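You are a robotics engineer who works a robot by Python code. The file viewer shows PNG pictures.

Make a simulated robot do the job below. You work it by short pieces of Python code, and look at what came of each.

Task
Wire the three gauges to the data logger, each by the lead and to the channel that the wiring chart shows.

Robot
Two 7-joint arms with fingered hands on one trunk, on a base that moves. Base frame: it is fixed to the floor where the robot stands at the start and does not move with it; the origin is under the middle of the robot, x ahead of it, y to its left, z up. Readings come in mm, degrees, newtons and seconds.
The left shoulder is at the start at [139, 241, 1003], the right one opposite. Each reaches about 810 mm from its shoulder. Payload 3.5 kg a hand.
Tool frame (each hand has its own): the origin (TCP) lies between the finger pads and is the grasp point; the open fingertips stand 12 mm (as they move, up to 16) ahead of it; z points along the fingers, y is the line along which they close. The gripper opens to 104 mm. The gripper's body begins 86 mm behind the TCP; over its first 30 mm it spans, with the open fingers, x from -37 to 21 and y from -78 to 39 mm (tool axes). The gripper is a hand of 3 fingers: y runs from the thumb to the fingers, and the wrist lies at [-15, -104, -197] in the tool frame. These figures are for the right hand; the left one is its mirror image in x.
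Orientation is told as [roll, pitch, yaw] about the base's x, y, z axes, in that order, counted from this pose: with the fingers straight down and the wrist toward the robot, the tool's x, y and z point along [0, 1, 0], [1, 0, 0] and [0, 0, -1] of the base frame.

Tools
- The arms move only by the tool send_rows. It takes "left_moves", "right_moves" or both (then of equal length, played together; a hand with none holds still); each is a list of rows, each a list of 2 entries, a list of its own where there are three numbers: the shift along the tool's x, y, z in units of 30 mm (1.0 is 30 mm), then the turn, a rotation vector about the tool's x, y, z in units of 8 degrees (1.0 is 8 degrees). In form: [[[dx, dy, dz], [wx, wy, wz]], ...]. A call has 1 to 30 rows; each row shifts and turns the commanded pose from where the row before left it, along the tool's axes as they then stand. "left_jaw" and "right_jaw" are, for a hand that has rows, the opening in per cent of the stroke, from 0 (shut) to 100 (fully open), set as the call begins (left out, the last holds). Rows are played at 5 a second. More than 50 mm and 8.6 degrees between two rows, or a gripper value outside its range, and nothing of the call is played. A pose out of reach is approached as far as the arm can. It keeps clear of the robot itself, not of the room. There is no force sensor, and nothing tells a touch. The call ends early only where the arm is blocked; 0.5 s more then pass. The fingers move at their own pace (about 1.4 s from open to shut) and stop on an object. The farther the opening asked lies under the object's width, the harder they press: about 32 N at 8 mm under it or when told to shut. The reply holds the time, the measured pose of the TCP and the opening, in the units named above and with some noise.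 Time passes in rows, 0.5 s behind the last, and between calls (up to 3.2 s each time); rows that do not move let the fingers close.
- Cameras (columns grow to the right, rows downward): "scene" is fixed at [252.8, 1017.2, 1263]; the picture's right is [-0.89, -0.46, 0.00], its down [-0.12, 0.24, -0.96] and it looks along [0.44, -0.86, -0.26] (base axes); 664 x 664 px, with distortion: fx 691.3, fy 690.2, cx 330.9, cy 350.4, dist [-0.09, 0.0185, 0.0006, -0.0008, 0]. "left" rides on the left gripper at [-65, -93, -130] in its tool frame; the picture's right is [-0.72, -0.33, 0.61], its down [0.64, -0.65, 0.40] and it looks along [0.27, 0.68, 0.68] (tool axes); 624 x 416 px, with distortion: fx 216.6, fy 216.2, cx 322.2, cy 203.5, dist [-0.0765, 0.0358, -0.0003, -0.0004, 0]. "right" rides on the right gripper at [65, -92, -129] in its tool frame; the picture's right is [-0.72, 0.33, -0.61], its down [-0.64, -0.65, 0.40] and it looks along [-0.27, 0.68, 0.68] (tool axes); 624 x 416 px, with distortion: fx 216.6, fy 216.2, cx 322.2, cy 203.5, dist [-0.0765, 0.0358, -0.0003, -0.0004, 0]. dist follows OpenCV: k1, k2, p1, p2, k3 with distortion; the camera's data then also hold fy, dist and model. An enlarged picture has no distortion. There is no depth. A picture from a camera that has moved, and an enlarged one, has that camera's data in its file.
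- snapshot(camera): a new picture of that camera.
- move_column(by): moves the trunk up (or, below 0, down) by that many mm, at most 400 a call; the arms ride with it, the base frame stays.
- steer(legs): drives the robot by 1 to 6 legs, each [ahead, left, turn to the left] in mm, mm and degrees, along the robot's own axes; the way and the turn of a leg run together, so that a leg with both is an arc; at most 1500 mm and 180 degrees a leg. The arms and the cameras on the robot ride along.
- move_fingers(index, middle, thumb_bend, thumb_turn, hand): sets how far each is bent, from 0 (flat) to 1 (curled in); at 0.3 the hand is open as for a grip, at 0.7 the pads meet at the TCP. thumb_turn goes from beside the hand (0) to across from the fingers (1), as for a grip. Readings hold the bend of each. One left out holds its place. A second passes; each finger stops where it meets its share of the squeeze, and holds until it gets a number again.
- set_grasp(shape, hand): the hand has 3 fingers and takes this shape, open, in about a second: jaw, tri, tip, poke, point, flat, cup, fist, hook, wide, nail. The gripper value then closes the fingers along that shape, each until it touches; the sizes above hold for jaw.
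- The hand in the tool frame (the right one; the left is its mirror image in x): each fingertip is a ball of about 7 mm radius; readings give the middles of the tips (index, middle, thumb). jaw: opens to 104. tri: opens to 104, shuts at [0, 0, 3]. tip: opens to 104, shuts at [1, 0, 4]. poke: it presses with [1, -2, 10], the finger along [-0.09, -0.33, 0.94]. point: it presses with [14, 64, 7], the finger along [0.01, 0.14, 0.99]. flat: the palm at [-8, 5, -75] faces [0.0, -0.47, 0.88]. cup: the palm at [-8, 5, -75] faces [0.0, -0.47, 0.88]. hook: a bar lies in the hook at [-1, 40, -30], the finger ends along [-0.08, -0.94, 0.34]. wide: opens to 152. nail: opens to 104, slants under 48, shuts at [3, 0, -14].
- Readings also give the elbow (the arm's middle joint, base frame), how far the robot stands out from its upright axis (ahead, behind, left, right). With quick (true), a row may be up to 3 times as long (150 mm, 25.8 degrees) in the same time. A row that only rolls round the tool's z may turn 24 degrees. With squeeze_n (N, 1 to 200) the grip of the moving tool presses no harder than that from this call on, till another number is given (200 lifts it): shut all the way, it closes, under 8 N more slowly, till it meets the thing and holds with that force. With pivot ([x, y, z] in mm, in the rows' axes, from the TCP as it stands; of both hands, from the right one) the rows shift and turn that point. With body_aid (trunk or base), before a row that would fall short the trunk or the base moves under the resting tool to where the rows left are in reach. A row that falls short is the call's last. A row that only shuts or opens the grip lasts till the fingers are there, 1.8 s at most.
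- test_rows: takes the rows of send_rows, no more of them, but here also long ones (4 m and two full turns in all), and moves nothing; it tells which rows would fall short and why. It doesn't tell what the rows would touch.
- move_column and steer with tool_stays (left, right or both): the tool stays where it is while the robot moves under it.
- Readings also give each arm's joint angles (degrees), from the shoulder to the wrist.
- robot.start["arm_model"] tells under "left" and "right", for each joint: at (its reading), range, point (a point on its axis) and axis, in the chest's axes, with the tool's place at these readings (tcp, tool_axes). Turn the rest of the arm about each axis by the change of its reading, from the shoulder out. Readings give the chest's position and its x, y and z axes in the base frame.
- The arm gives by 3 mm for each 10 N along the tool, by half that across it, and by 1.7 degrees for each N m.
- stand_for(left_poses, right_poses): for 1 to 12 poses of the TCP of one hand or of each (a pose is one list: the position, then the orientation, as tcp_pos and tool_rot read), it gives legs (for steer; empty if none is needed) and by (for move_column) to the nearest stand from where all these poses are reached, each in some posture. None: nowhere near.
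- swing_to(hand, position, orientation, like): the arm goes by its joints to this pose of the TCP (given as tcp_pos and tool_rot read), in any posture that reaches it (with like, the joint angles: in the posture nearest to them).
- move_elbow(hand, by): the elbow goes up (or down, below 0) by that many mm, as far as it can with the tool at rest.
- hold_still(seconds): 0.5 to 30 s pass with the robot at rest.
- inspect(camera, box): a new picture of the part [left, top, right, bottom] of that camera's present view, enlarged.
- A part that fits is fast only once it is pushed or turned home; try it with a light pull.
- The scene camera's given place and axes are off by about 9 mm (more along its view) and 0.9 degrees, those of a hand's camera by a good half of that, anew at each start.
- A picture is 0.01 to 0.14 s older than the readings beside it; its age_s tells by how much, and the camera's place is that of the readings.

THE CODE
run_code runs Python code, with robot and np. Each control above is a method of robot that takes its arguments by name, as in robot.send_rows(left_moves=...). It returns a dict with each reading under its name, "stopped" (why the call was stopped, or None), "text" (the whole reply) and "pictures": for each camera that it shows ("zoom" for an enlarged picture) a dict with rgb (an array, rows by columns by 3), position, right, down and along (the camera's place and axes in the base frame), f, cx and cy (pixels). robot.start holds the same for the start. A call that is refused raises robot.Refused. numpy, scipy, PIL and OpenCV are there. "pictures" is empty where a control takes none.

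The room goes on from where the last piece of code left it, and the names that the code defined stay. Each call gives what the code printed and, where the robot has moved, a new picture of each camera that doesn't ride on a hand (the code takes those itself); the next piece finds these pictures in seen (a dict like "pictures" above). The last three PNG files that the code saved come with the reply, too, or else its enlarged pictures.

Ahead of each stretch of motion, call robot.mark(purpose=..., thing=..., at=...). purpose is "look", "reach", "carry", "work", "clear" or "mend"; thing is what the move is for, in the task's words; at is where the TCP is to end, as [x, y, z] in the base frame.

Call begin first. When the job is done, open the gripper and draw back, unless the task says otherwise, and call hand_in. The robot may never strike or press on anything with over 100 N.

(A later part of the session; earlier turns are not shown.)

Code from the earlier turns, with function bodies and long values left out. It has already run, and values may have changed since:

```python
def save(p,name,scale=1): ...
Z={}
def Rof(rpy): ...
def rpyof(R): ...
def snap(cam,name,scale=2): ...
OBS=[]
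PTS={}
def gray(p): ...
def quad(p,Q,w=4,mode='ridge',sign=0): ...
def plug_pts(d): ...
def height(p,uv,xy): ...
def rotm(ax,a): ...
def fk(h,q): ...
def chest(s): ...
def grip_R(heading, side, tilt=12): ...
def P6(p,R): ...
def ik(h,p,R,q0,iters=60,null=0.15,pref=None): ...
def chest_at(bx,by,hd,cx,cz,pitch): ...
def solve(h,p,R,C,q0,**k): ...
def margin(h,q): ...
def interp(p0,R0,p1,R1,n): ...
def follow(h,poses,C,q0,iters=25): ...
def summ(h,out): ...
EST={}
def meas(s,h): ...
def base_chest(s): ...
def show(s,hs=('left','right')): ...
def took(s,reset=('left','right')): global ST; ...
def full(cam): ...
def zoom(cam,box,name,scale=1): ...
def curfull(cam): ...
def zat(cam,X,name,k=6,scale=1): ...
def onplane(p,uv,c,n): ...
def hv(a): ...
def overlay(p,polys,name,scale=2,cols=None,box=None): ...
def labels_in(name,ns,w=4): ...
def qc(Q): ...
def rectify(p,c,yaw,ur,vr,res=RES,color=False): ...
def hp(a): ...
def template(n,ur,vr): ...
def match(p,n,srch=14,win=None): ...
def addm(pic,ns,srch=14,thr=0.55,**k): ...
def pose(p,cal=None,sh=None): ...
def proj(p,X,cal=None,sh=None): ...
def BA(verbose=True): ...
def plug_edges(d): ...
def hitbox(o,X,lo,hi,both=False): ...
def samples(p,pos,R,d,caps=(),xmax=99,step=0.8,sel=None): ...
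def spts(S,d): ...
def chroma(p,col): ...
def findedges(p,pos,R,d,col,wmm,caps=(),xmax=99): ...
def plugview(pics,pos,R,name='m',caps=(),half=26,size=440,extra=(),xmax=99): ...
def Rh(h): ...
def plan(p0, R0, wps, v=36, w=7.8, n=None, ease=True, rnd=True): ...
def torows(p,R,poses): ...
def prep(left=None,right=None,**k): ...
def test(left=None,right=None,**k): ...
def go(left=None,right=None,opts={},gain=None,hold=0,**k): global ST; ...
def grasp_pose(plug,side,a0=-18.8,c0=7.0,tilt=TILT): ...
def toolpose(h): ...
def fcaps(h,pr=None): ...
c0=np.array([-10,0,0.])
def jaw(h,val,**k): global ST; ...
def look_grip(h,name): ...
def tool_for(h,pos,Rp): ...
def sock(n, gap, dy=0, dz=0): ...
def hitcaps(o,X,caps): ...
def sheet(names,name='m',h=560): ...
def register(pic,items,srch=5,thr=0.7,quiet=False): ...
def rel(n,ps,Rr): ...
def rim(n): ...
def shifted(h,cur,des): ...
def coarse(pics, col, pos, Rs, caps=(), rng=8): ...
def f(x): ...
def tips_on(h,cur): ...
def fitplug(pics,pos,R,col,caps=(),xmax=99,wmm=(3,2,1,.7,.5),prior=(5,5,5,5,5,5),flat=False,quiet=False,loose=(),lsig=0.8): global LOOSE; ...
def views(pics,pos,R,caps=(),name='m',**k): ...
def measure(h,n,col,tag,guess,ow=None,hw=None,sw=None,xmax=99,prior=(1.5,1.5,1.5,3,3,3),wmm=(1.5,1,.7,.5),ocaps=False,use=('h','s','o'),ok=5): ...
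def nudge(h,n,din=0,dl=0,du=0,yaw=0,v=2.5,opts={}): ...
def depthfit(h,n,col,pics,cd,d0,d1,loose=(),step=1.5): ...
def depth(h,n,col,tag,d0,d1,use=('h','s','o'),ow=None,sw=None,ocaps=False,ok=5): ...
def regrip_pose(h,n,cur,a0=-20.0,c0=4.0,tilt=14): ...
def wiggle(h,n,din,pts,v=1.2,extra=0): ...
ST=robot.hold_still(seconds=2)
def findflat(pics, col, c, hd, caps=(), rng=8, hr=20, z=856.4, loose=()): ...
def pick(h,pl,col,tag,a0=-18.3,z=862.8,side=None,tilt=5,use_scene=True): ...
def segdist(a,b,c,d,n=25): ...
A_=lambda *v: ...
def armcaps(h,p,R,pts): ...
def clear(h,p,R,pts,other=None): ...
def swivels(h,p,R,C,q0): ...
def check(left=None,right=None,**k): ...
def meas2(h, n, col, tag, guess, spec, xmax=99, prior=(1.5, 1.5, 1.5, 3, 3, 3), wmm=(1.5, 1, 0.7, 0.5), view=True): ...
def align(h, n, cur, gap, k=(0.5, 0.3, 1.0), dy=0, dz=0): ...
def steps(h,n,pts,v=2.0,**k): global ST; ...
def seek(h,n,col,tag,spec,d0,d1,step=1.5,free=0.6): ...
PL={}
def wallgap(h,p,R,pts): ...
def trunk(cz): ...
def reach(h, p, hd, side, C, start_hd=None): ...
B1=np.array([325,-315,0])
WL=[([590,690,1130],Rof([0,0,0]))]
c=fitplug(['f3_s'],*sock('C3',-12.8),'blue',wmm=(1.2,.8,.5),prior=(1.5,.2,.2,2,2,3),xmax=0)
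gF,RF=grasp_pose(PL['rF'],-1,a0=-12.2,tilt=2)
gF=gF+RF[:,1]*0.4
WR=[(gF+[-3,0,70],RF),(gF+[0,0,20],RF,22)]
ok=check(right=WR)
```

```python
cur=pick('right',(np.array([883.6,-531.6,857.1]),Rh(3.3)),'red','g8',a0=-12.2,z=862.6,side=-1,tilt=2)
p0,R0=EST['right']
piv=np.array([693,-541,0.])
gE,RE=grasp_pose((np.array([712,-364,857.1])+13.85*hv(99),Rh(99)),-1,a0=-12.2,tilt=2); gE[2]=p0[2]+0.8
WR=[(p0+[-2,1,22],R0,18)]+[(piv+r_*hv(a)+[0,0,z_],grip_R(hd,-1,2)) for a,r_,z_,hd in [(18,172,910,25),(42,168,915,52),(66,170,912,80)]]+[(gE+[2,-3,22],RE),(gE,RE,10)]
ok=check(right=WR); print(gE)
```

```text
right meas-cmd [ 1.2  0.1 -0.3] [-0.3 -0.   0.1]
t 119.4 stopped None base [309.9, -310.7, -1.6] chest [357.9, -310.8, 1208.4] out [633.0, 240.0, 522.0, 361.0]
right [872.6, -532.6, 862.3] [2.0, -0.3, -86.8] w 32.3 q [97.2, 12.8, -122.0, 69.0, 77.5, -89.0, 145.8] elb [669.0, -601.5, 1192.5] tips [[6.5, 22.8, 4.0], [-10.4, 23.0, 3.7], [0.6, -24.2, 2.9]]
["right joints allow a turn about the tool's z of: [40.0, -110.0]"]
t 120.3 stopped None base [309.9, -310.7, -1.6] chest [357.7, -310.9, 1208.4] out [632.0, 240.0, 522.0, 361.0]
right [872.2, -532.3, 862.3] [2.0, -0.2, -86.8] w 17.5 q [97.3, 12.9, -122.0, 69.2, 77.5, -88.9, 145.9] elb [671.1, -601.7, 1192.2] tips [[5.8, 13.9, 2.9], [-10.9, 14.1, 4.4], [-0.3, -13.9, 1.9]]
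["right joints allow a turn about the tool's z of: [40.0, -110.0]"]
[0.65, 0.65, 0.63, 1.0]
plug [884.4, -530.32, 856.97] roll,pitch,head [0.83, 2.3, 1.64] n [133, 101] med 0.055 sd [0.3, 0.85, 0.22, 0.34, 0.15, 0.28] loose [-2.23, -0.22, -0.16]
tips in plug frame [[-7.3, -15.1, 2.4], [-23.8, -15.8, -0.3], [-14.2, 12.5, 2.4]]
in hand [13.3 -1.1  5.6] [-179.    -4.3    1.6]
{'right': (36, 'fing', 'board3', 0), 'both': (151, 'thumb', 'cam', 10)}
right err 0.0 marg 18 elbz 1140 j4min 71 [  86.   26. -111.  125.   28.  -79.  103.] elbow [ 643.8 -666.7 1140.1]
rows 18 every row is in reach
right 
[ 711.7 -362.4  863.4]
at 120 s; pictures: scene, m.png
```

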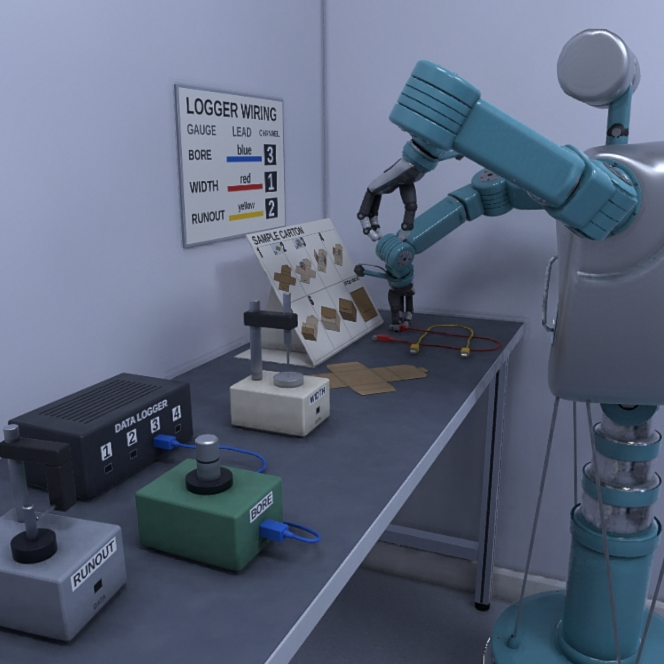

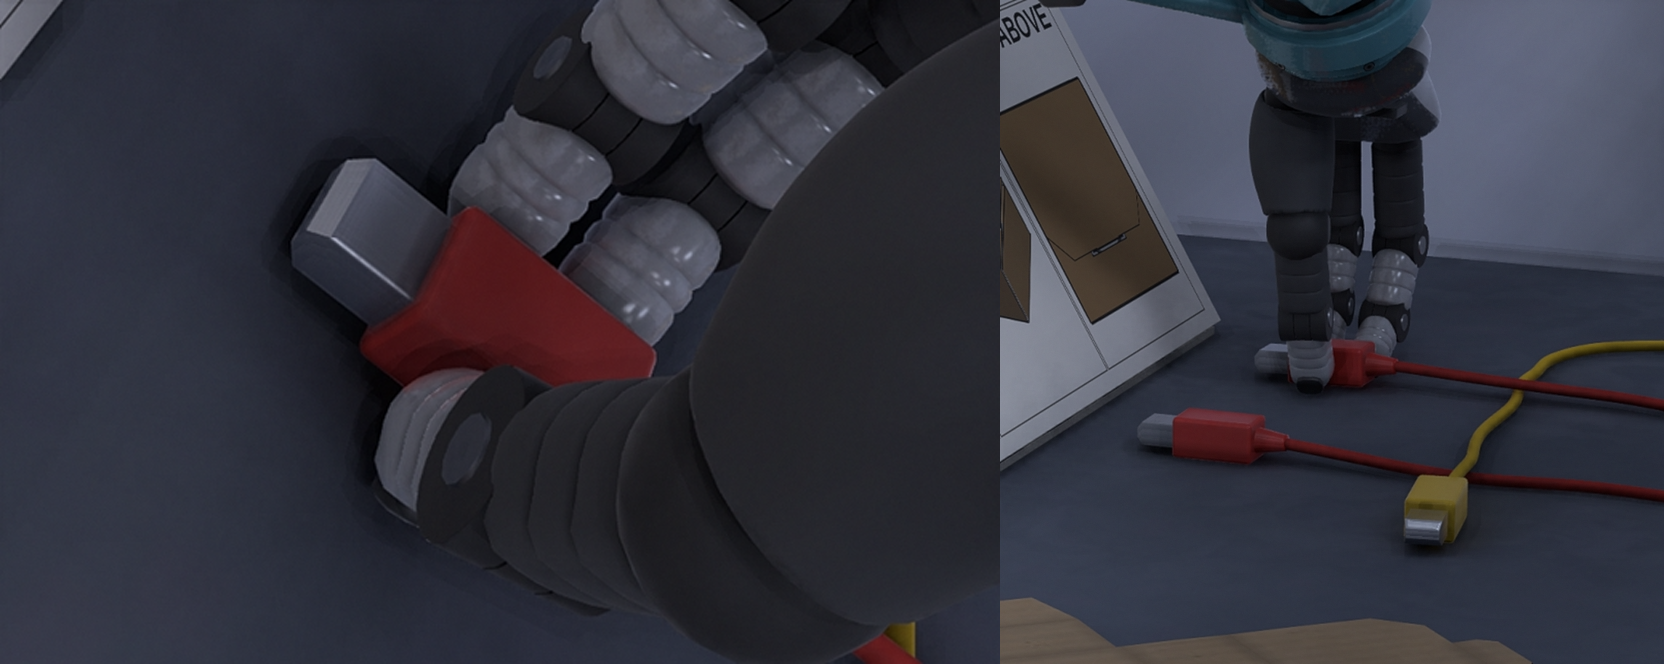

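```python
print()
for w in WR: print(np.round(w[0],1), np.round(rpyof(w[1]),1), w[2:] )
print(PL)
print({k:ST[k] for k in ST if k not in('pictures','text')})
```

```text
save (p, name, scale=1)
zoom (cam, box, name, scale=1)
axes (p)
Kof (p)
ray (p, uv)
proj (p, X, cal=None, sh=None)
tri (obs)
onz (p, uv, z)
crop (p, box, s, name, grid=None)
path (p, pts, z)
Rof (rpy)
rpyof (R)
least_squares (fun, x0, jac='2-point', bounds=(-inf, inf), method='trf', ftol=1e-08, xtol=1e-08, gtol=1e-08, x_scale=None, loss='linear', f_scale=1.0, diff_step=None, tr_solver=None, tr_options=None, jac_sparsity=None, max_nfev=None, verbose=0, args=(), kwargs=None, callback=None, workers=None)
map_coordinates (input, coordinates, output=None, order=3, mode='constant', cval=0.0, prefilter=True)
gaussian_filter (input, sigma, order=0, output=None, mode='reflect', cval=0.0, truncate=4.0, *, radius=None, axes=None)
snap (cam, name, scale=2)
pose (p, cal=None, sh=None)
norm_uv (p, uv)
us (q, s)
add (pic, s, sig=1.0, **pts)
BA (verbose=True)
draw_tips (z, stt, name, scale=2)
gray (p)
fitline (p, a, b, w=4, mode='ridge', n=15, trim=0.15, sign=0)
quad (p, Q, w=4, mode='ridge', sign=0)
onplane (p, uv, c, n)
plug_pts (d)
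f (x)
height (p, uv, xy)
rotm (ax, a)
fk (h, q)
chest (s)
grip_R (heading, side, tilt=12)
P6 (p, R)
ik (h, p, R, q0, iters=60, null=0.15, pref=None)
chest_at (bx, by, hd, cx, cz, pitch)
solve (h, p, R, C, q0, **k)
margin (h, q)
interp (p0, R0, p1, R1, n)
follow (h, poses, C, q0, iters=25)
summ (h, out)
meas (s, h)
base_chest (s)
show (s, hs=('left', 'right'))
took (s, reset=('left', 'right'))
full (cam)
curfull (cam)
zat (cam, X, name, k=6, scale=1)
hv (a)
overlay (p, polys, name, scale=2, cols=None, box=None)
labels_in (name, ns, w=4)
qc (Q)
rectify (p, c, yaw, ur, vr, res=0.2, color=False)
hp (a)
template (n, ur, vr)
match (p, n, srch=14, win=None)
addm (pic, ns, srch=14, thr=0.55, **k)
plug_edges (d)
hitbox (o, X, lo, hi, both=False)
hitcaps (o, X, caps)
samples (p, pos, R, d, caps=(), xmax=99, step=0.8, sel=None)
spts (S, d)
chroma (p, col)
findedges (p, pos, R, d, col, wmm, caps=(), xmax=99)
fitplug (pics, pos, R, col, caps=(), xmax=99, wmm=(3, 2, 1, 0.7, 0.5), prior=(5, 5, 5, 5, 5, 5), flat=False, quiet=False, loose=(), lsig=0.8)
plugview (pics, pos, R, name='m', caps=(), half=26, size=440, extra=(), xmax=99)
Rh (h)
plan (p0, R0, wps, v=36, w=7.8, n=None, ease=True, rnd=True)
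torows (p, R, poses)
prep (left=None, right=None, **k)
test (left=None, right=None, **k)
grasp_pose (plug, side, a0=-18.8, c0=7.0, tilt=9)
toolpose (h)
fcaps (h, pr=None)
jaw (h, val, **k)
look_grip (h, name)
tool_for (h, pos, Rp)
sock (n, gap, dy=0, dz=0)
sheet (names, name='m', h=560)
register (pic, items, srch=5, thr=0.7, quiet=False)
rel (n, ps, Rr)
rim (n)
shifted (h, cur, des)
measure (h, n, col, tag, guess, ow=None, hw=None, sw=None, xmax=99, prior=(1.5, 1.5, 1.5, 3, 3, 3), wmm=(1.5, 1, 0.7, 0.5), ocaps=False, use=('h', 's', 'o'), ok=5)
coarse (pics, col, pos, Rs, caps=(), rng=8)
tips_on (h, cur)
views (pics, pos, R, caps=(), name='m', **k)
nudge (h, n, din=0, dl=0, du=0, yaw=0, v=2.5, opts={})
depth (h, n, col, tag, d0, d1, use=('h', 's', 'o'), ow=None, sw=None, ocaps=False, ok=5)
depthfit (h, n, col, pics, cd, d0, d1, loose=(), step=1.5)
regrip_pose (h, n, cur, a0=-20.0, c0=4.0, tilt=14)
wiggle (h, n, din, pts, v=1.2, extra=0)
findflat (pics, col, c, hd, caps=(), rng=8, hr=20, z=856.4, loose=())
pick (h, pl, col, tag, a0=-18.3, z=862.8, side=None, tilt=5, use_scene=True)
segdist (a, b, c, d, n=25)
A_ (*v)
armcaps (h, p, R, pts)
clear (h, p, R, pts, other=None)
swivels (h, p, R, C, q0)
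check (left=None, right=None, **k)
meas2 (h, n, col, tag, guess, spec, xmax=99, prior=(1.5, 1.5, 1.5, 3, 3, 3), wmm=(1.5, 1, 0.7, 0.5), view=True)
align (h, n, cur, gap, k=(0.5, 0.3, 1.0), dy=0, dz=0)
steps (h, n, pts, v=2.0, **k)
seek (h, n, col, tag, spec, d0, d1, step=1.5, free=0.6)
wallgap (h, p, R, pts)
trunk (cz)
reach (h, p, hd, side, C, start_hd=None)

[ 869.4 -531.7  884.6] [  2.    0.  -86.7] (18,)
[ 856.6 -487.8  910. ] [  2.   0. -65.] ()
[ 817.8 -428.6  915. ] [  2.   0. -38.] ()
[ 762.1 -385.7  912. ] [  2.   0. -10.] ()
[ 713.7 -365.4  885.4] [ 2. -0.  9.] ()
[ 711.7 -362.4  863.4] [ 2. -0.  9.] (10,)
{'yA': (array([ 765.6, -351.6,  856.7]), array([[-0.2, -1. , -0. ],
       [ 1. , -0.2,  0. ],
       [-0. , -0. ,  1. ]])), 'yB': (array([ 657.8, -373. ,  856. ]), array([[-0.2, -1. , -0. ],
       [ 1. , -0.2, -0. ],
       [ 0. , -0. ,  1. ]])), 'rN': (array([ 880.1, -418.9,  856.9]), array([[ 1. , -0.1,  0. ],
       [ 0.1,  1. ,  0. ],
       [-0. , -0. ,  1. ]])), 'rF': (array([ 883.7, -531.4,  857.1]), array([[ 1. , -0.1,  0. ],
       [ 0.1,  1. ,  0. ],
       [ 0. ,  0. ,  1. ]]))}
{'stopped': None, 'time': 120.3, 'left_tcp_pos': [742.1, -148.8, 1129.3], 'left_tool_rot': [-0.2, -0.6, -1.7], 'left_gripper_width': 35.0, 'left_shape': 'jaw', 'left_bend': [0.57, 0.56, 0.56, 1.0], 'left_fingertips': [[-5.8, 24.3, 4.1], [10.8, 25.3, 4.7], [0.2, -26.2, 2.5]], 'left_joint angles': [134.5, 50.5, -103.3, 132.7, 80.7, -79.9, 82.9], 'left_elbow': [561.6, 139.4, 1329.3], 'right_tcp_pos': [872.2, -532.3, 862.3], 'right_tool_rot': [2.0, -0.2, -86.8], 'right_gripper_width': 17.5, 'right_shape': 'jaw', 'right_bend': [0.65, 0.65, 0.63, 1.0], 'right_fingertips': [[5.8, 13.9, 2.9], [-10.9, 14.1, 4.4], [-0.3, -13.9, 1.9]], 'right_joint angles': [97.3, 12.9, -122.0, 69.2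, 77.5, -88.9, 145.9], 'right_elbow': [671.1, -601.7, 1192.2], "right joints allow a turn about the tool's z of": [40.0, -110.0], 'trunk travel left (down, up)': [-301.0, 453.0], 'robot x, y, heading': [309.9, -310.7, -1.6], 'stands out': [632.0, 240.0, 522.0, 361.0], 'chest position': [357.7, -310.9, 1208.4], 'chest axes': [[0.9917, -0.0254, -0.1257], [0.0256, 0.9997, -0.0001], [0.1257, -0.0032, 0.9921]]}
at 120 s; pictures: none, as the robot has not moved
```

```python
a=zat('scene',np.array([780,-430,860.]),'now_s',4,0)
b=snap('left','now_l',0); c=snap('right','now_r',0)
sheet(['now_s','now_l'],'m',660)
save(c,'now_r.png',2)
```

```text
at 120 s; pictures: m.png, now_r.png
```

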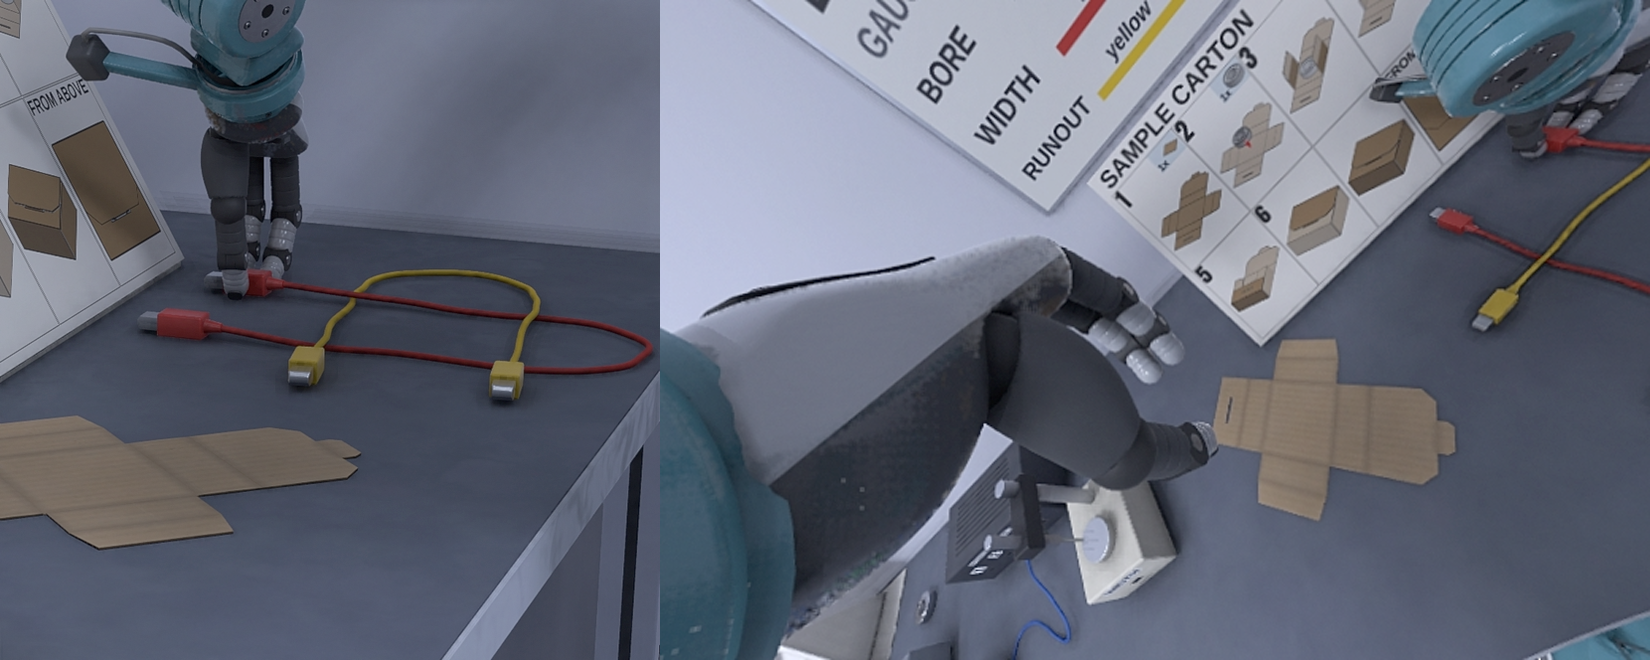

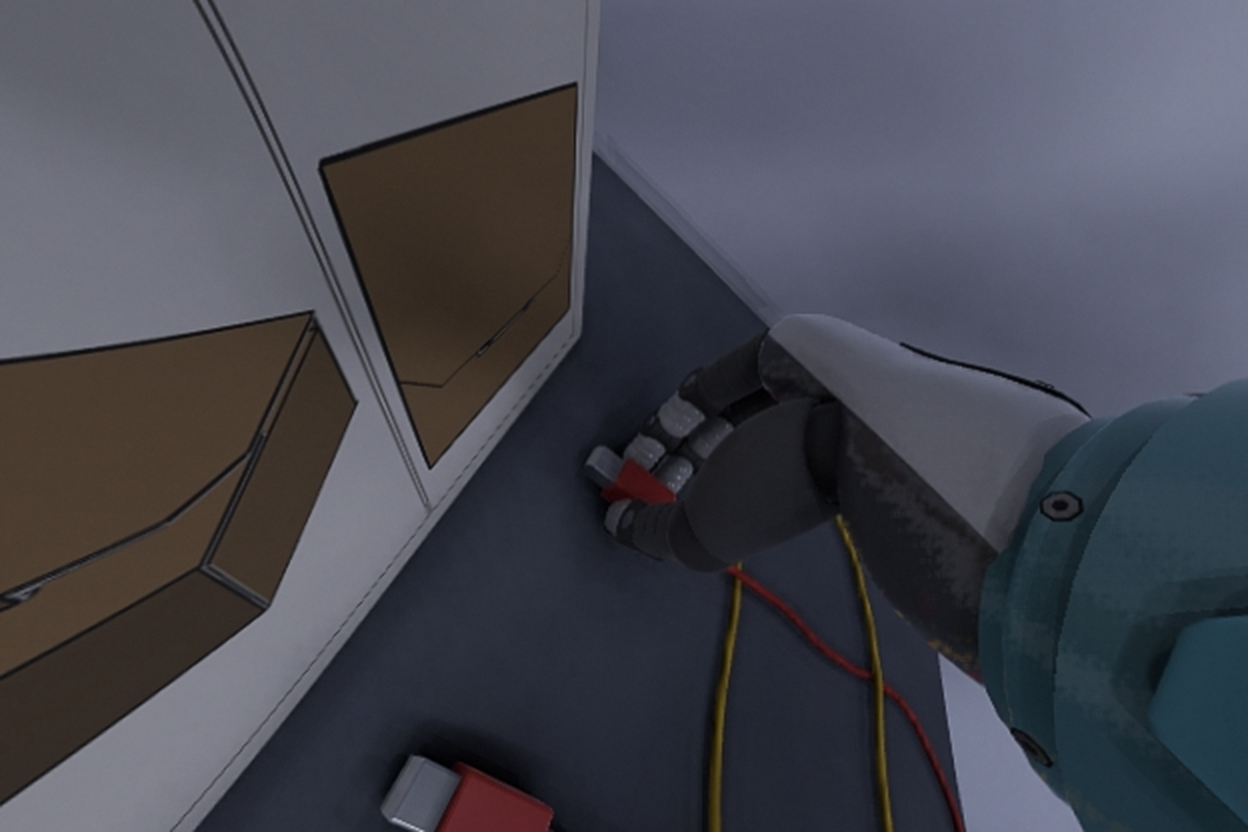

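```python
robot.mark(purpose='carry',thing='red lead: far plug lifted off the yellow lead',at=[712,-362,863])
r=go(right=WR[:-1]+[(WR[-1][0]+[0.5,-1,7],WR[-1][1],14)])
print(ST['right_bend'])
a=zat('scene',np.array([740,-430,860.]),'now_s',4.5,0)
c=snap('right','now_r',0)
sheet(['now_s','now_r'],'m',660)
```

```text
right meas-cmd [ 1.6  1.3 -0.2] [-0.  -0.   0.4]
t 124.2 stopped None base [309.9, -310.7, -1.6] chest [358.0, -311.0, 1206.6] out [486.0, 240.0, 522.0, 375.0]
right [713.8, -362.1, 870.2] [2.0, 0.0, 8.6] w 14.1 q [105.4, 16.3, -128.8, 125.5, 33.8, -68.3, 121.3] elb [661.9, -622.0, 1225.5] tips [[5.8, 12.7, 3.8], [-11.0, 11.6, 4.4], [-0.6, -13.4, 2.8]]
["right joints allow a turn about the tool's z of: [90.0, -360.0]"]
[0.66, 0.66, 0.64, 1.0]
at 124 s; pictures: scene, m.png
```

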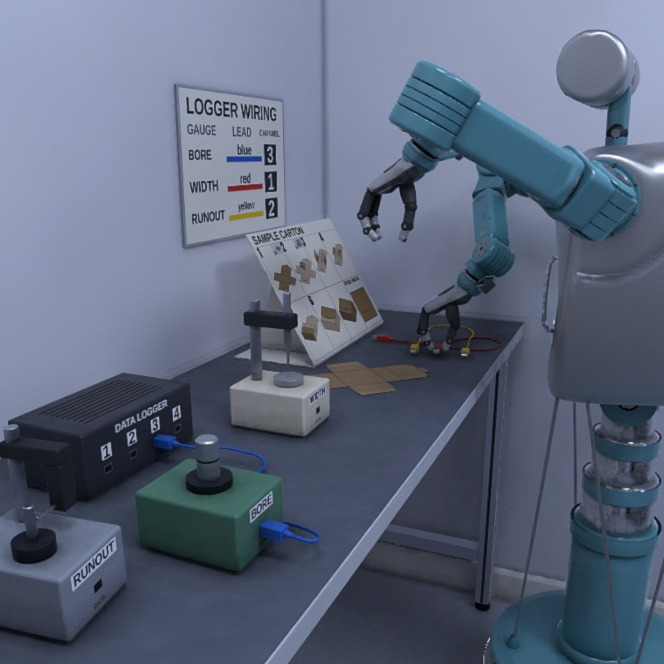

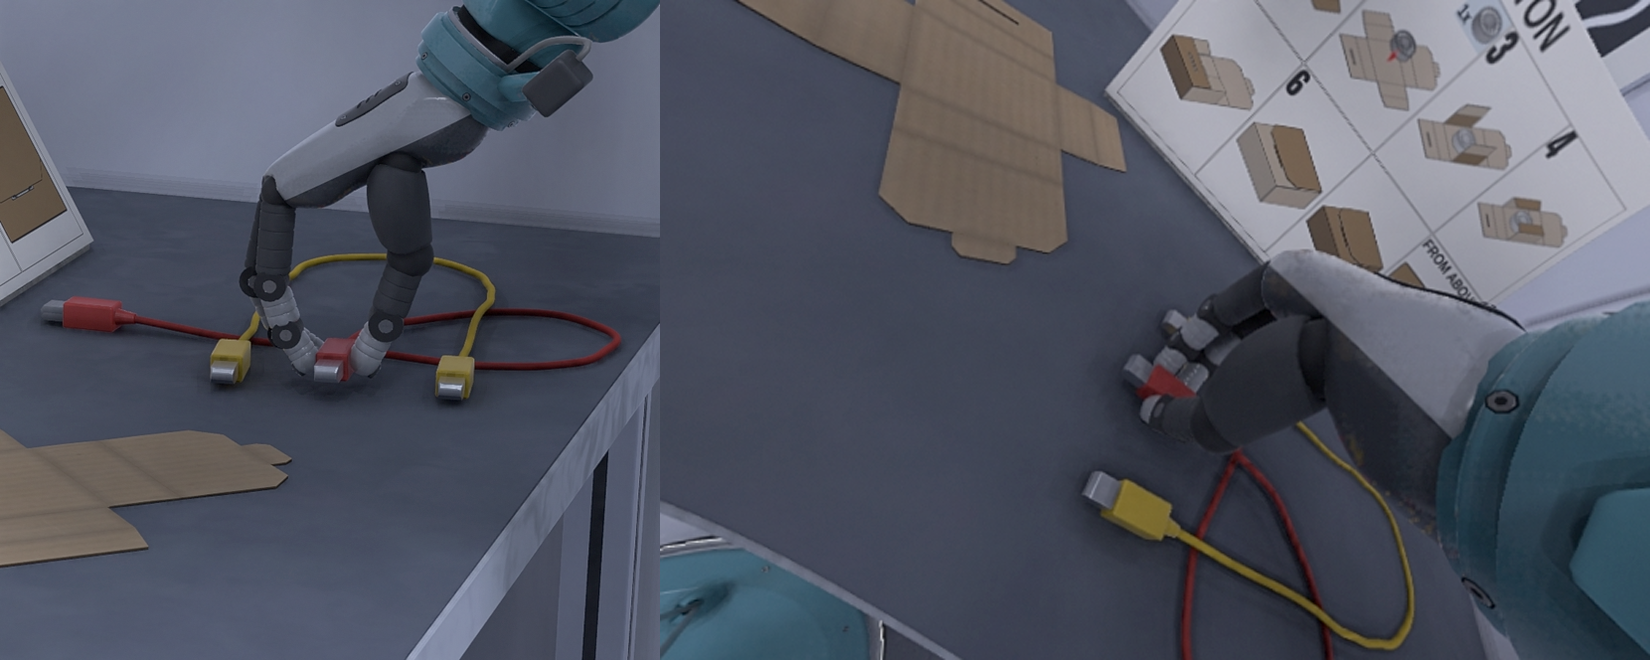

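```python
p,R=EST['right']
r=go(right=[(p+[-0.7,0,-6.6],R)],v=6)
robot.mark(purpose='clear',thing='red lead: far plug',at=[712,-362,900])
jaw('right',30)
a=zat('scene',np.array([720,-400,860.]),'now_s',7,0)
p,R=toolpose('right')
c=zat('right',p+[0,0,-4],'now_r',2.5,0)
l=zat('left',np.array([720,-400,860.]),'now_l',3.5,0)
sheet(['now_s','now_r'],'m',660); save(l,'now_l.png',1.5)
```

```text
right meas-cmd [0.  0.9 0.4] [-0.   0.   0.2]
t 125.1 stopped None base [309.9, -310.7, -1.6] chest [357.8, -310.9, 1206.6] out [486.0, 240.0, 522.0, 374.0]
right [712.5, -361.7, 864.1] [2.0, 0.0, 8.6] w 13.6 q [104.5, 16.2, -129.2, 125.2, 32.8, -68.4, 121.6] elb [663.9, -621.6, 1223.7] tips [[6.3, 12.9, 3.0], [-11.2, 13.4, 3.7], [0.1, -15.0, 2.6]]
["right joints allow a turn about the tool's z of: [90.0, -360.0]"]
t 126.4 stopped None base [309.9, -310.7, -1.6] chest [357.9, -310.9, 1206.6] out [486.0, 240.0, 522.0, 374.0]
right [712.5, -361.8, 864.1] [2.0, 0.0, 8.6] w 30.4 q [104.5, 16.2, -129.2, 125.2, 32.8, -68.4, 121.6] elb [663.9, -621.6, 1223.7] tips [[6.0, 22.5, 3.5], [-10.9, 23.3, 3.6], [0.7, -22.8, 3.2]]
["right joints allow a turn about the tool's z of: [90.0, -360.0]"]
at 126 s; pictures: scene, m.png, now_l.png
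```

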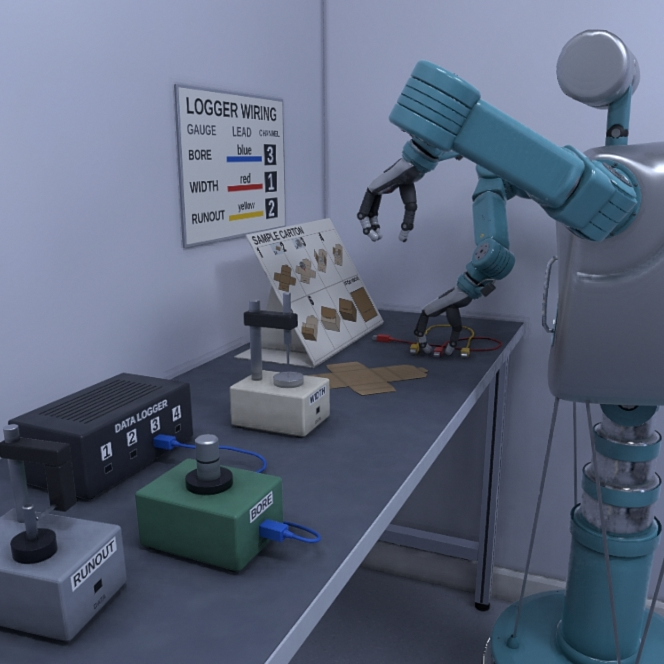

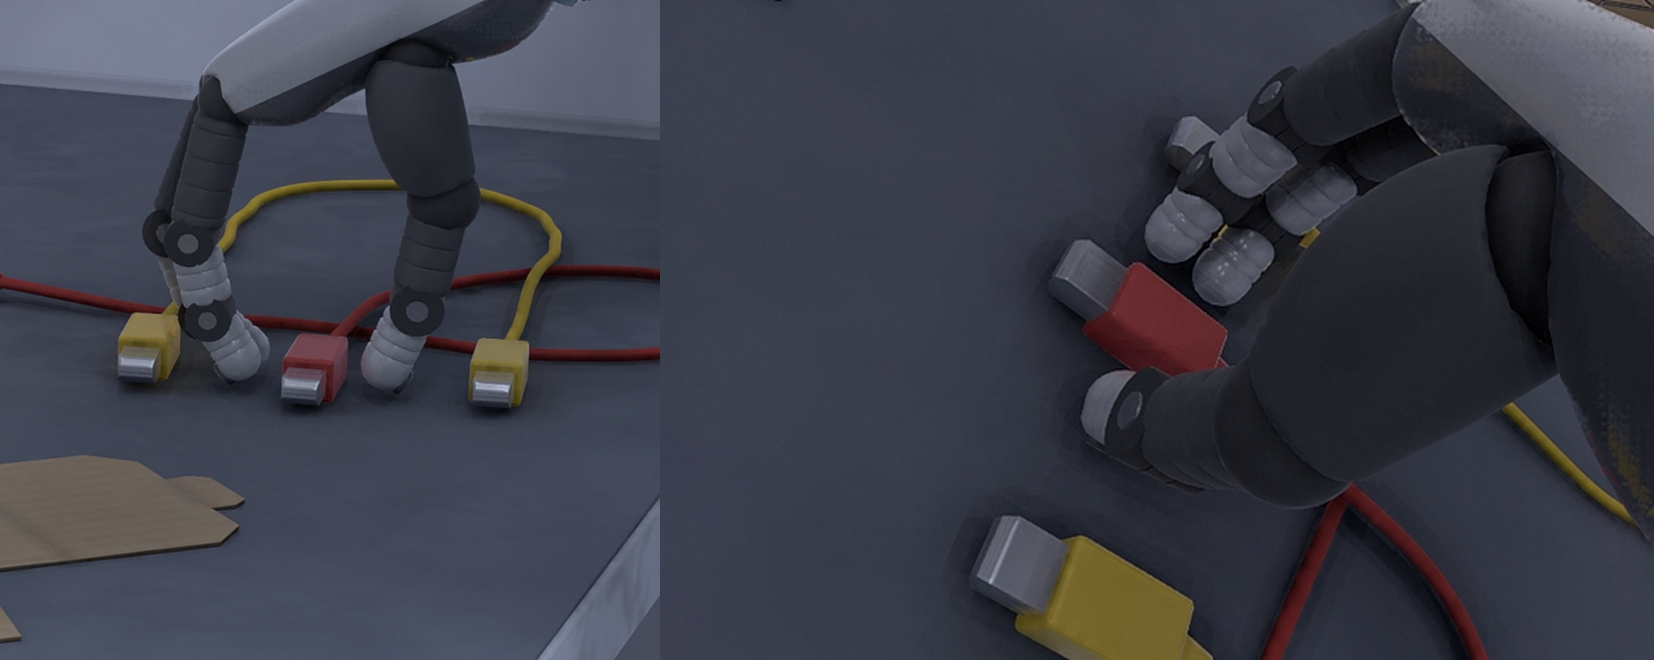

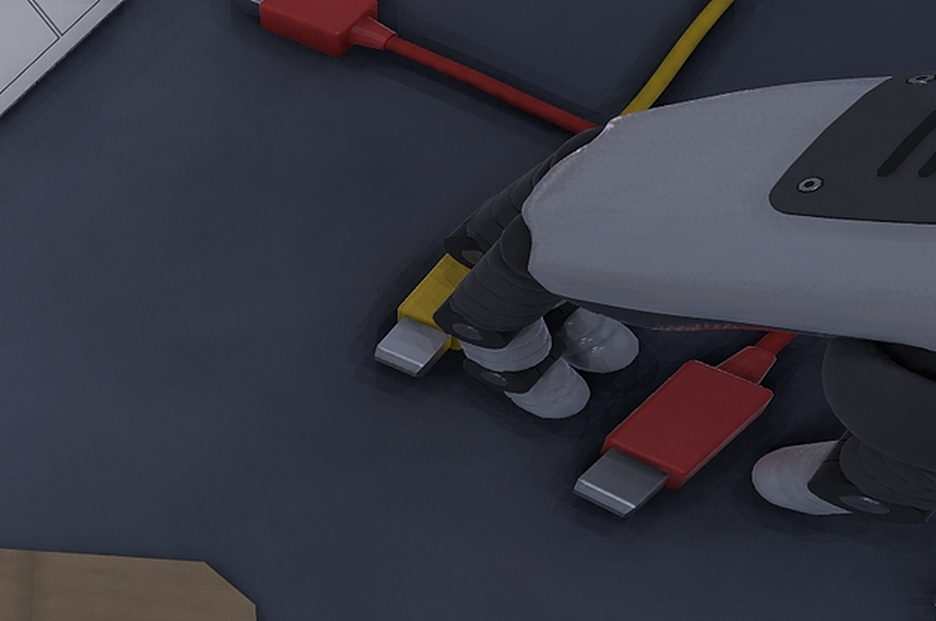

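```python
caps=fcaps('right')
cB=PL['yB'][0]-14*hv(102.5)
zat('right',cB,'yB_r',5,0); zat('scene',cB,'yB_s',12,0)
yB=findflat(['yB_r','yB_s'],'yellow',cB,102.5,caps=caps,rng=5,hr=10,z=857.1,loose=['yB_r'])
print(yB[0],np.degrees(np.arctan2(yB[1][1,0],yB[1][0,0])))
cR=np.array([711.5,-362,857.])
zat('right',cR,'rF_r',5,0); zat('scene',cR,'rF_s',12,0); zat('left',cR,'rF_l',6,0)
rF=findflat(['rF_r','rF_s','rF_l'],'red',cR,99,caps=caps,rng=5,hr=10,z=857.1,loose=['rF_r','rF_l'])
print(rF[0],np.degrees(np.arctan2(rF[1][1,0],rF[1][0,0])))
PL['yB']=yB; PL['rF']=rF
views(['yB_r','yB_s'],*yB,caps,name='m')
gp,gR=grasp_pose(PL['yA'],1,a0=-18.3,tilt=5); hA=gp+[0,0,22]; print(hA,rpyof(gR))
p,R=EST['right']
WA=[(p+[0,0,26],R,20),(np.array([728,-364,905.]),Rof([0,0,60])),(np.array([750,-368,905.]),Rof([0,0,130])),(hA+[0,0,8],gR),(hA,gR,15)]
print(check(right=WA,w=8.4))
```

```text
plug [657.35, -372.37, 857.0] roll,pitch,head [0.06, 1.23, 101.47] n [180, 184] med 0.058 sd [0.73, 0.08, 0.21, 0.3, 0.27, 0.1] loose [-0.63, -0.03, 0.19]
[ 657.4 -372.4  857. ] 101.46680039822132
plug [710.8, -350.65, 857.03] roll,pitch,head [-0.48, 2.32, 98.66] n [149, 187, 158] med 0.057 sd [0.78, 0.13, 0.23, 0.36, 0.21, 0.11] loose [-0.73, 0.23, 0.04, 2.18, -6.55, -15.44]
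[ 710.8 -350.7  857. ] 98.65639714669832
[ 769.3 -369.5  885.7] [  -5.     0.  -168.1]
{'right': (95, 'cam', 'board5', 25), 'both': (165, 'fing', 'fore', 24)}
right err 0.0 marg 8 elbz 1139 j4min 48 [  85.    0.  -94.   48.  109. -107. -145.] elbow [ 666.9 -532.1 1139.6]
rows 26 every row is in reach
right 
True
at 126 s; pictures: scene, m.png
```

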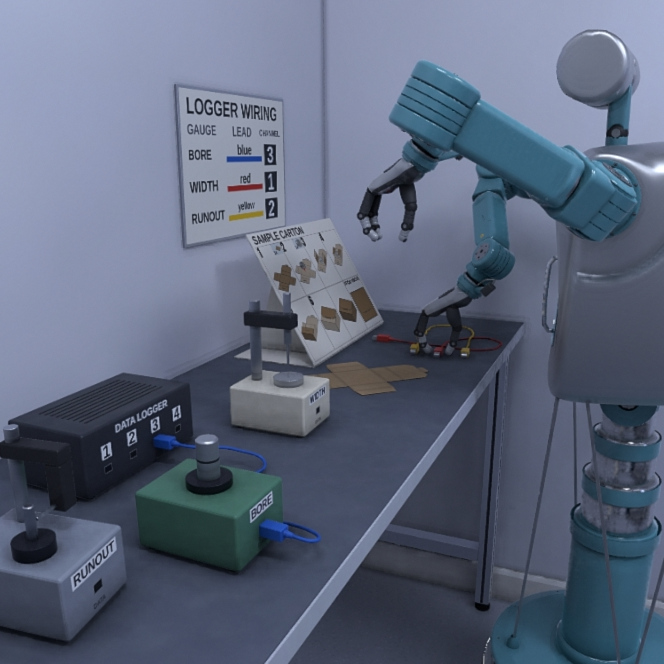

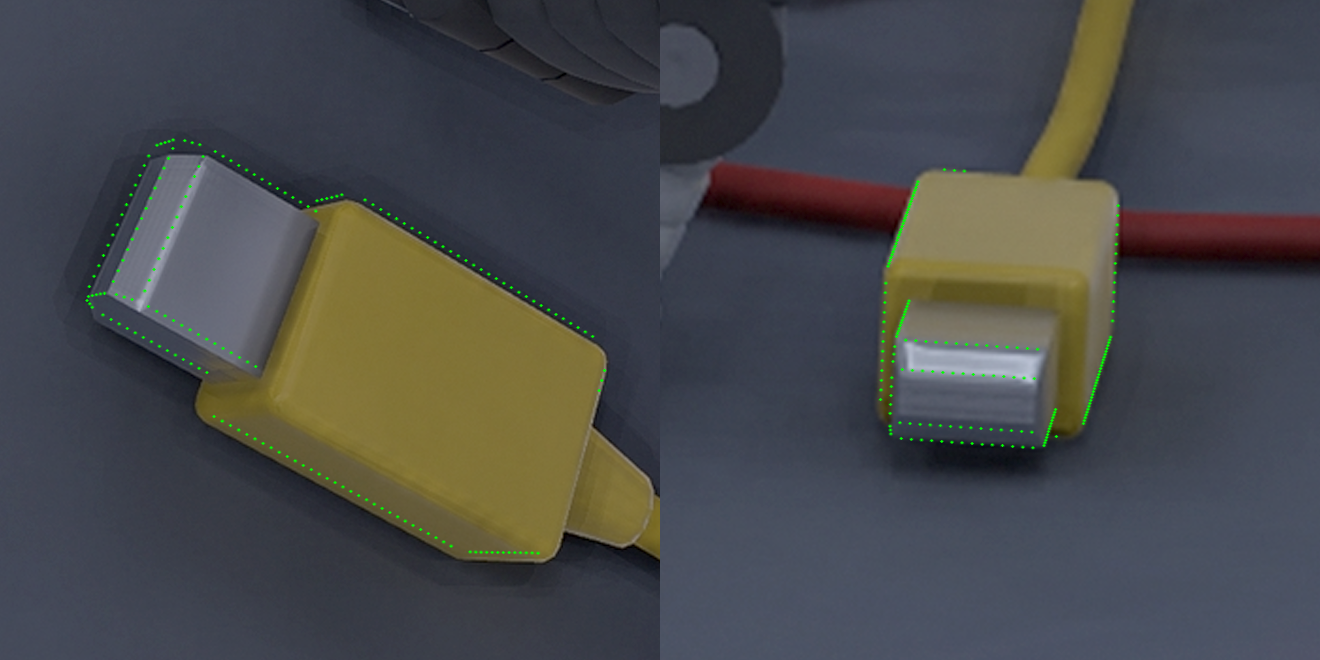

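```python
robot.mark(purpose='reach',thing='yellow lead: plug for channel 2',at=[769,-370,863])
r=go(right=WA,w=8.4)
caps=fcaps('right')
cA=PL['yA'][0]-14*hv(101.6)
zat('right',cA,'yA_r',5,0); zat('scene',cA,'yA_s',12,0)
yA=findflat(['yA_r','yA_s'],'yellow',cA,101.6,caps=caps,rng=6,hr=12,z=857.1,loose=['yA_r'])
print(yA[0],np.degrees(np.arctan2(yA[1][1,0],yA[1][0,0])))
views(['yA_r','yA_s'],*yA,caps,name='m',half=40)
tips_on('right',yA)
```

```text
right meas-cmd [-0.4  0.4 -0.3] [ 0.2 -0.2  0.1]
t 132.4 stopped None base [309.9, -310.7, -1.6] chest [356.5, -310.9, 1207.9] out [622.0, 240.0, 522.0, 298.0]
right [768.9, -369.1, 885.4] [-5.2, 0.2, -168.3] w 30.5 q [90.1, -0.7, -105.9, 47.9, 119.8, -101.5, -147.1] elb [669.3, -526.3, 1163.8] tips [[6.0, 22.5, 3.5], [-10.9, 23.3, 3.6], [0.7, -22.8, 3.2]]
["right joints allow a turn about the tool's z of: [120.0, -40.0]"]
plug [765.61, -351.87, 856.81] roll,pitch,head [0.57, 2.09, 101.8] n [63, 163] med 0.028 sd [0.97, 0.15, 0.28, 0.54, 0.21, 0.13] loose [-0.09, -0.43, 1.23]
[ 765.6 -351.9  856.8] 101.7976449077485
tips in plug frame [[-23.8, 22.6, 23.4], [-7.0, 23.4, 25.5], [-18.7, -22.7, 25.0]]
in hand [-14.6   0.3  30.1] [-179.2   -7.3  179.9]
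at 132 s; pictures: scene, m.png
```

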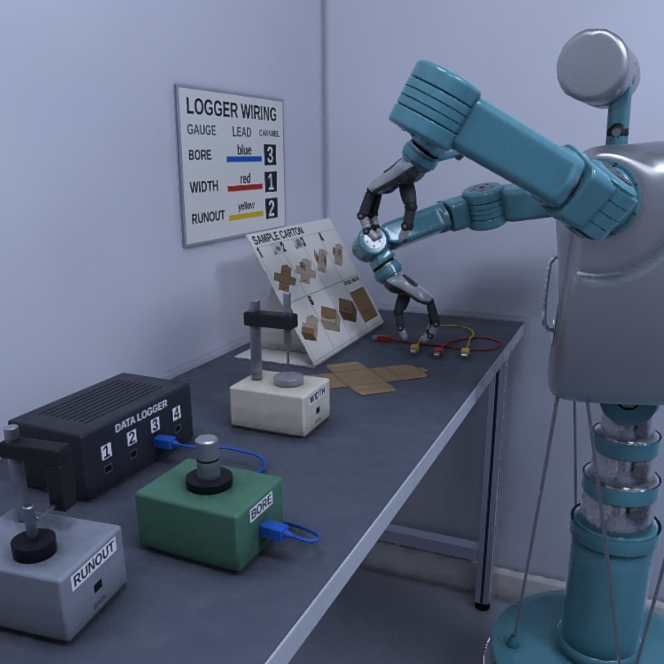

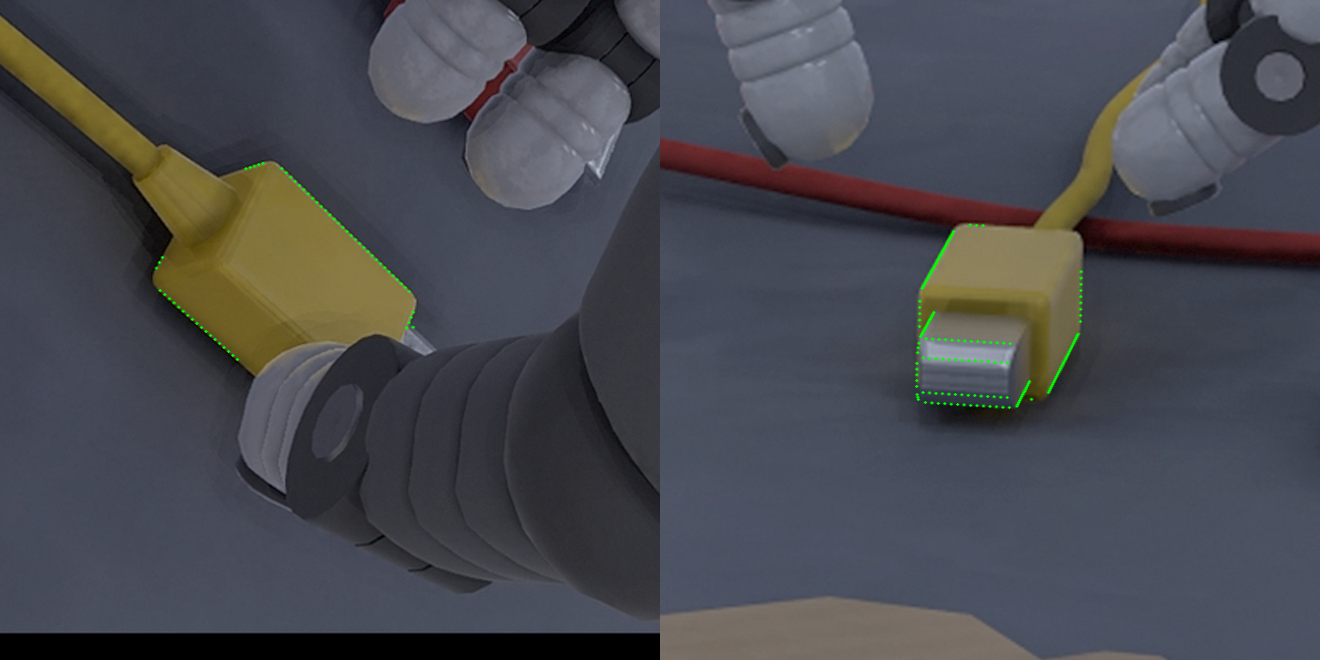

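```python
PL['yA']=(np.array([765.3,-352.0,857.1]),Rh(101.8))
cur=pick('right',PL['yA'],'yellow','pA')
```

```text
right meas-cmd [ 1.6 -1.1  0.4] [0.3 0.  0.4]
t 133.6 stopped None base [309.9, -310.7, -1.6] chest [356.5, -310.9, 1207.9] out [622.0, 240.0, 522.0, 298.0]
right [770.3, -371.1, 863.2] [-5.0, 0.3, -168.6] w 30.5 q [87.4, -1.5, -106.2, 45.3, 118.1, -100.4, -148.9] elb [668.0, -526.8, 1145.4] tips [[6.0, 22.5, 3.5], [-10.9, 23.3, 3.6], [0.7, -22.8, 3.2]]
["right joints allow a turn about the tool's z of: [120.0, -30.0]"]
t 134.9 stopped None base [309.9, -310.7, -1.6] chest [356.5, -311.0, 1207.9] out [621.0, 240.0, 522.0, 298.0]
right [769.8, -371.0, 862.9] [-5.0, 0.3, -168.5] w 14.8 q [87.4, -1.5, -106.2, 45.5, 118.0, -100.3, -148.8] elb [668.0, -526.8, 1145.4] tips [[6.4, 11.1, 4.1], [-10.9, 12.9, 3.2], [0.0, -13.4, 1.9]]
["right joints allow a turn about the tool's z of: [120.0, -30.0]"]
[0.67, 0.67, 0.64, 1.0]
plug [766.61, -352.29, 857.27] roll,pitch,head [-1.92, 1.71, 102.1] n [34, 136] med 0.081 sd [0.78, 0.13, 0.23, 0.71, 0.3, 0.26] loose [-0.38, -0.2, 1.05]
tips in plug frame [[-24.2, 12.5, 0.2], [-7.1, 14.0, 3.2], [-18.4, -12.2, 2.5]]
in hand [-17.8  -1.1   6.8] [178.4  -6.7 179.4]
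at 135 s; pictures: scene, m.png
```

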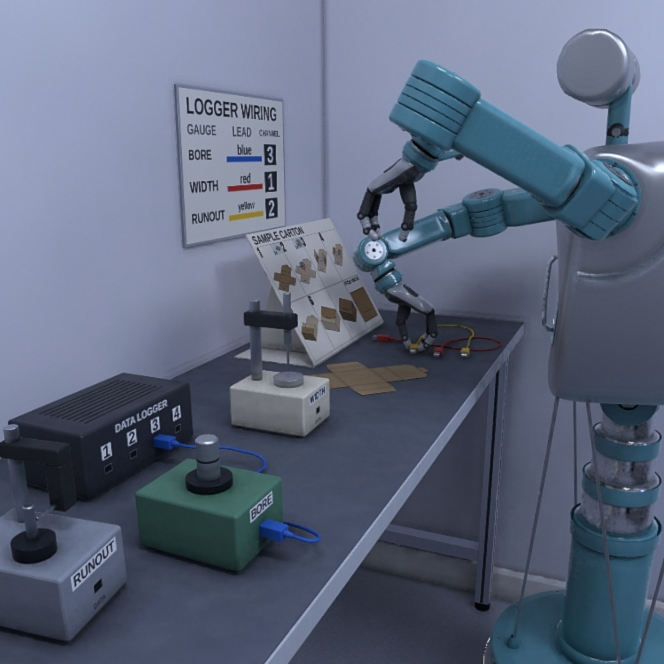

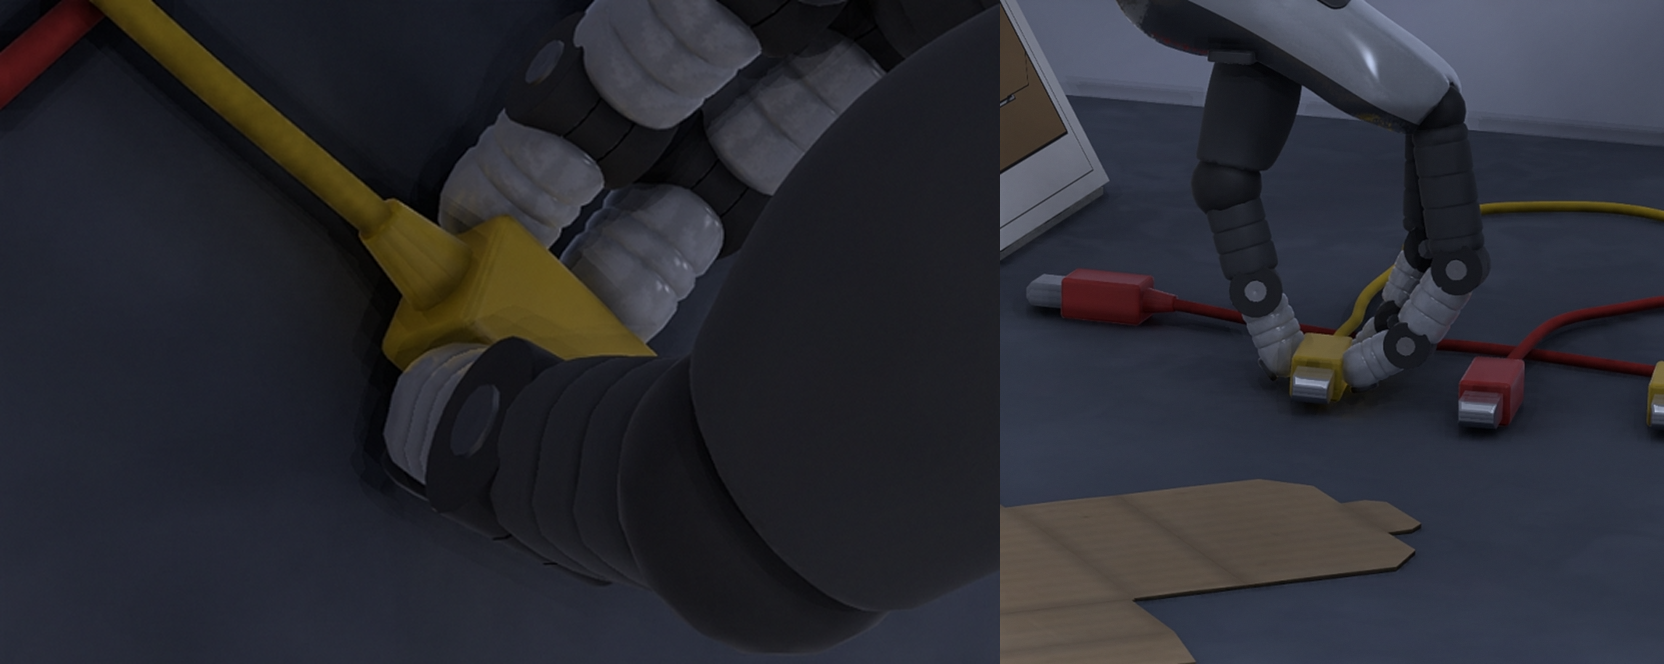

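```python
gpB,gRB=grasp_pose(PL['yB'],-1,a0=-18.3,tilt=5); hB=gpB+[0,0,22]; print(hB,rpyof(gRB))
p,R=EST['right']; pl,Rl=EST['left']
WRr=[(p+[2,0,24],R,18),(np.array([790,-395,930.]),grip_R(80,1,5)),(np.array([812,-445,965.]),grip_R(45,1,5))]
WLl=[(np.array([690,-250,1040.]),grip_R(95,-1,5)),(hB+[-4,15,40],gRB),(hB,gRB,18)]
print(check(left=WLl,right=WRr))
```

```text
[ 661.  -390.3  886. ] [ 5.   0.  11.5]
{'left': (212, 'fing', 'board2', 12), 'right': (87, 'cam', 'board5', 0), 'both': (56, 'palm', 'fing', 8)}
left err 0.0 marg 8 elbz 1200 j4min 104 [  99.  -15. -114.  104.   62.  -95.  135.] elbow [ 664.5 -181.7 1200.5]
right err 0.0 marg 11 elbz 1146 j4min 45 [ 89.  27. -83.  66. 119. -90. -99.] elbow [ 647.  -668.7 1167. ]
rows 13 every row is in reach
left 
True
at 135 s; pictures: scene
```

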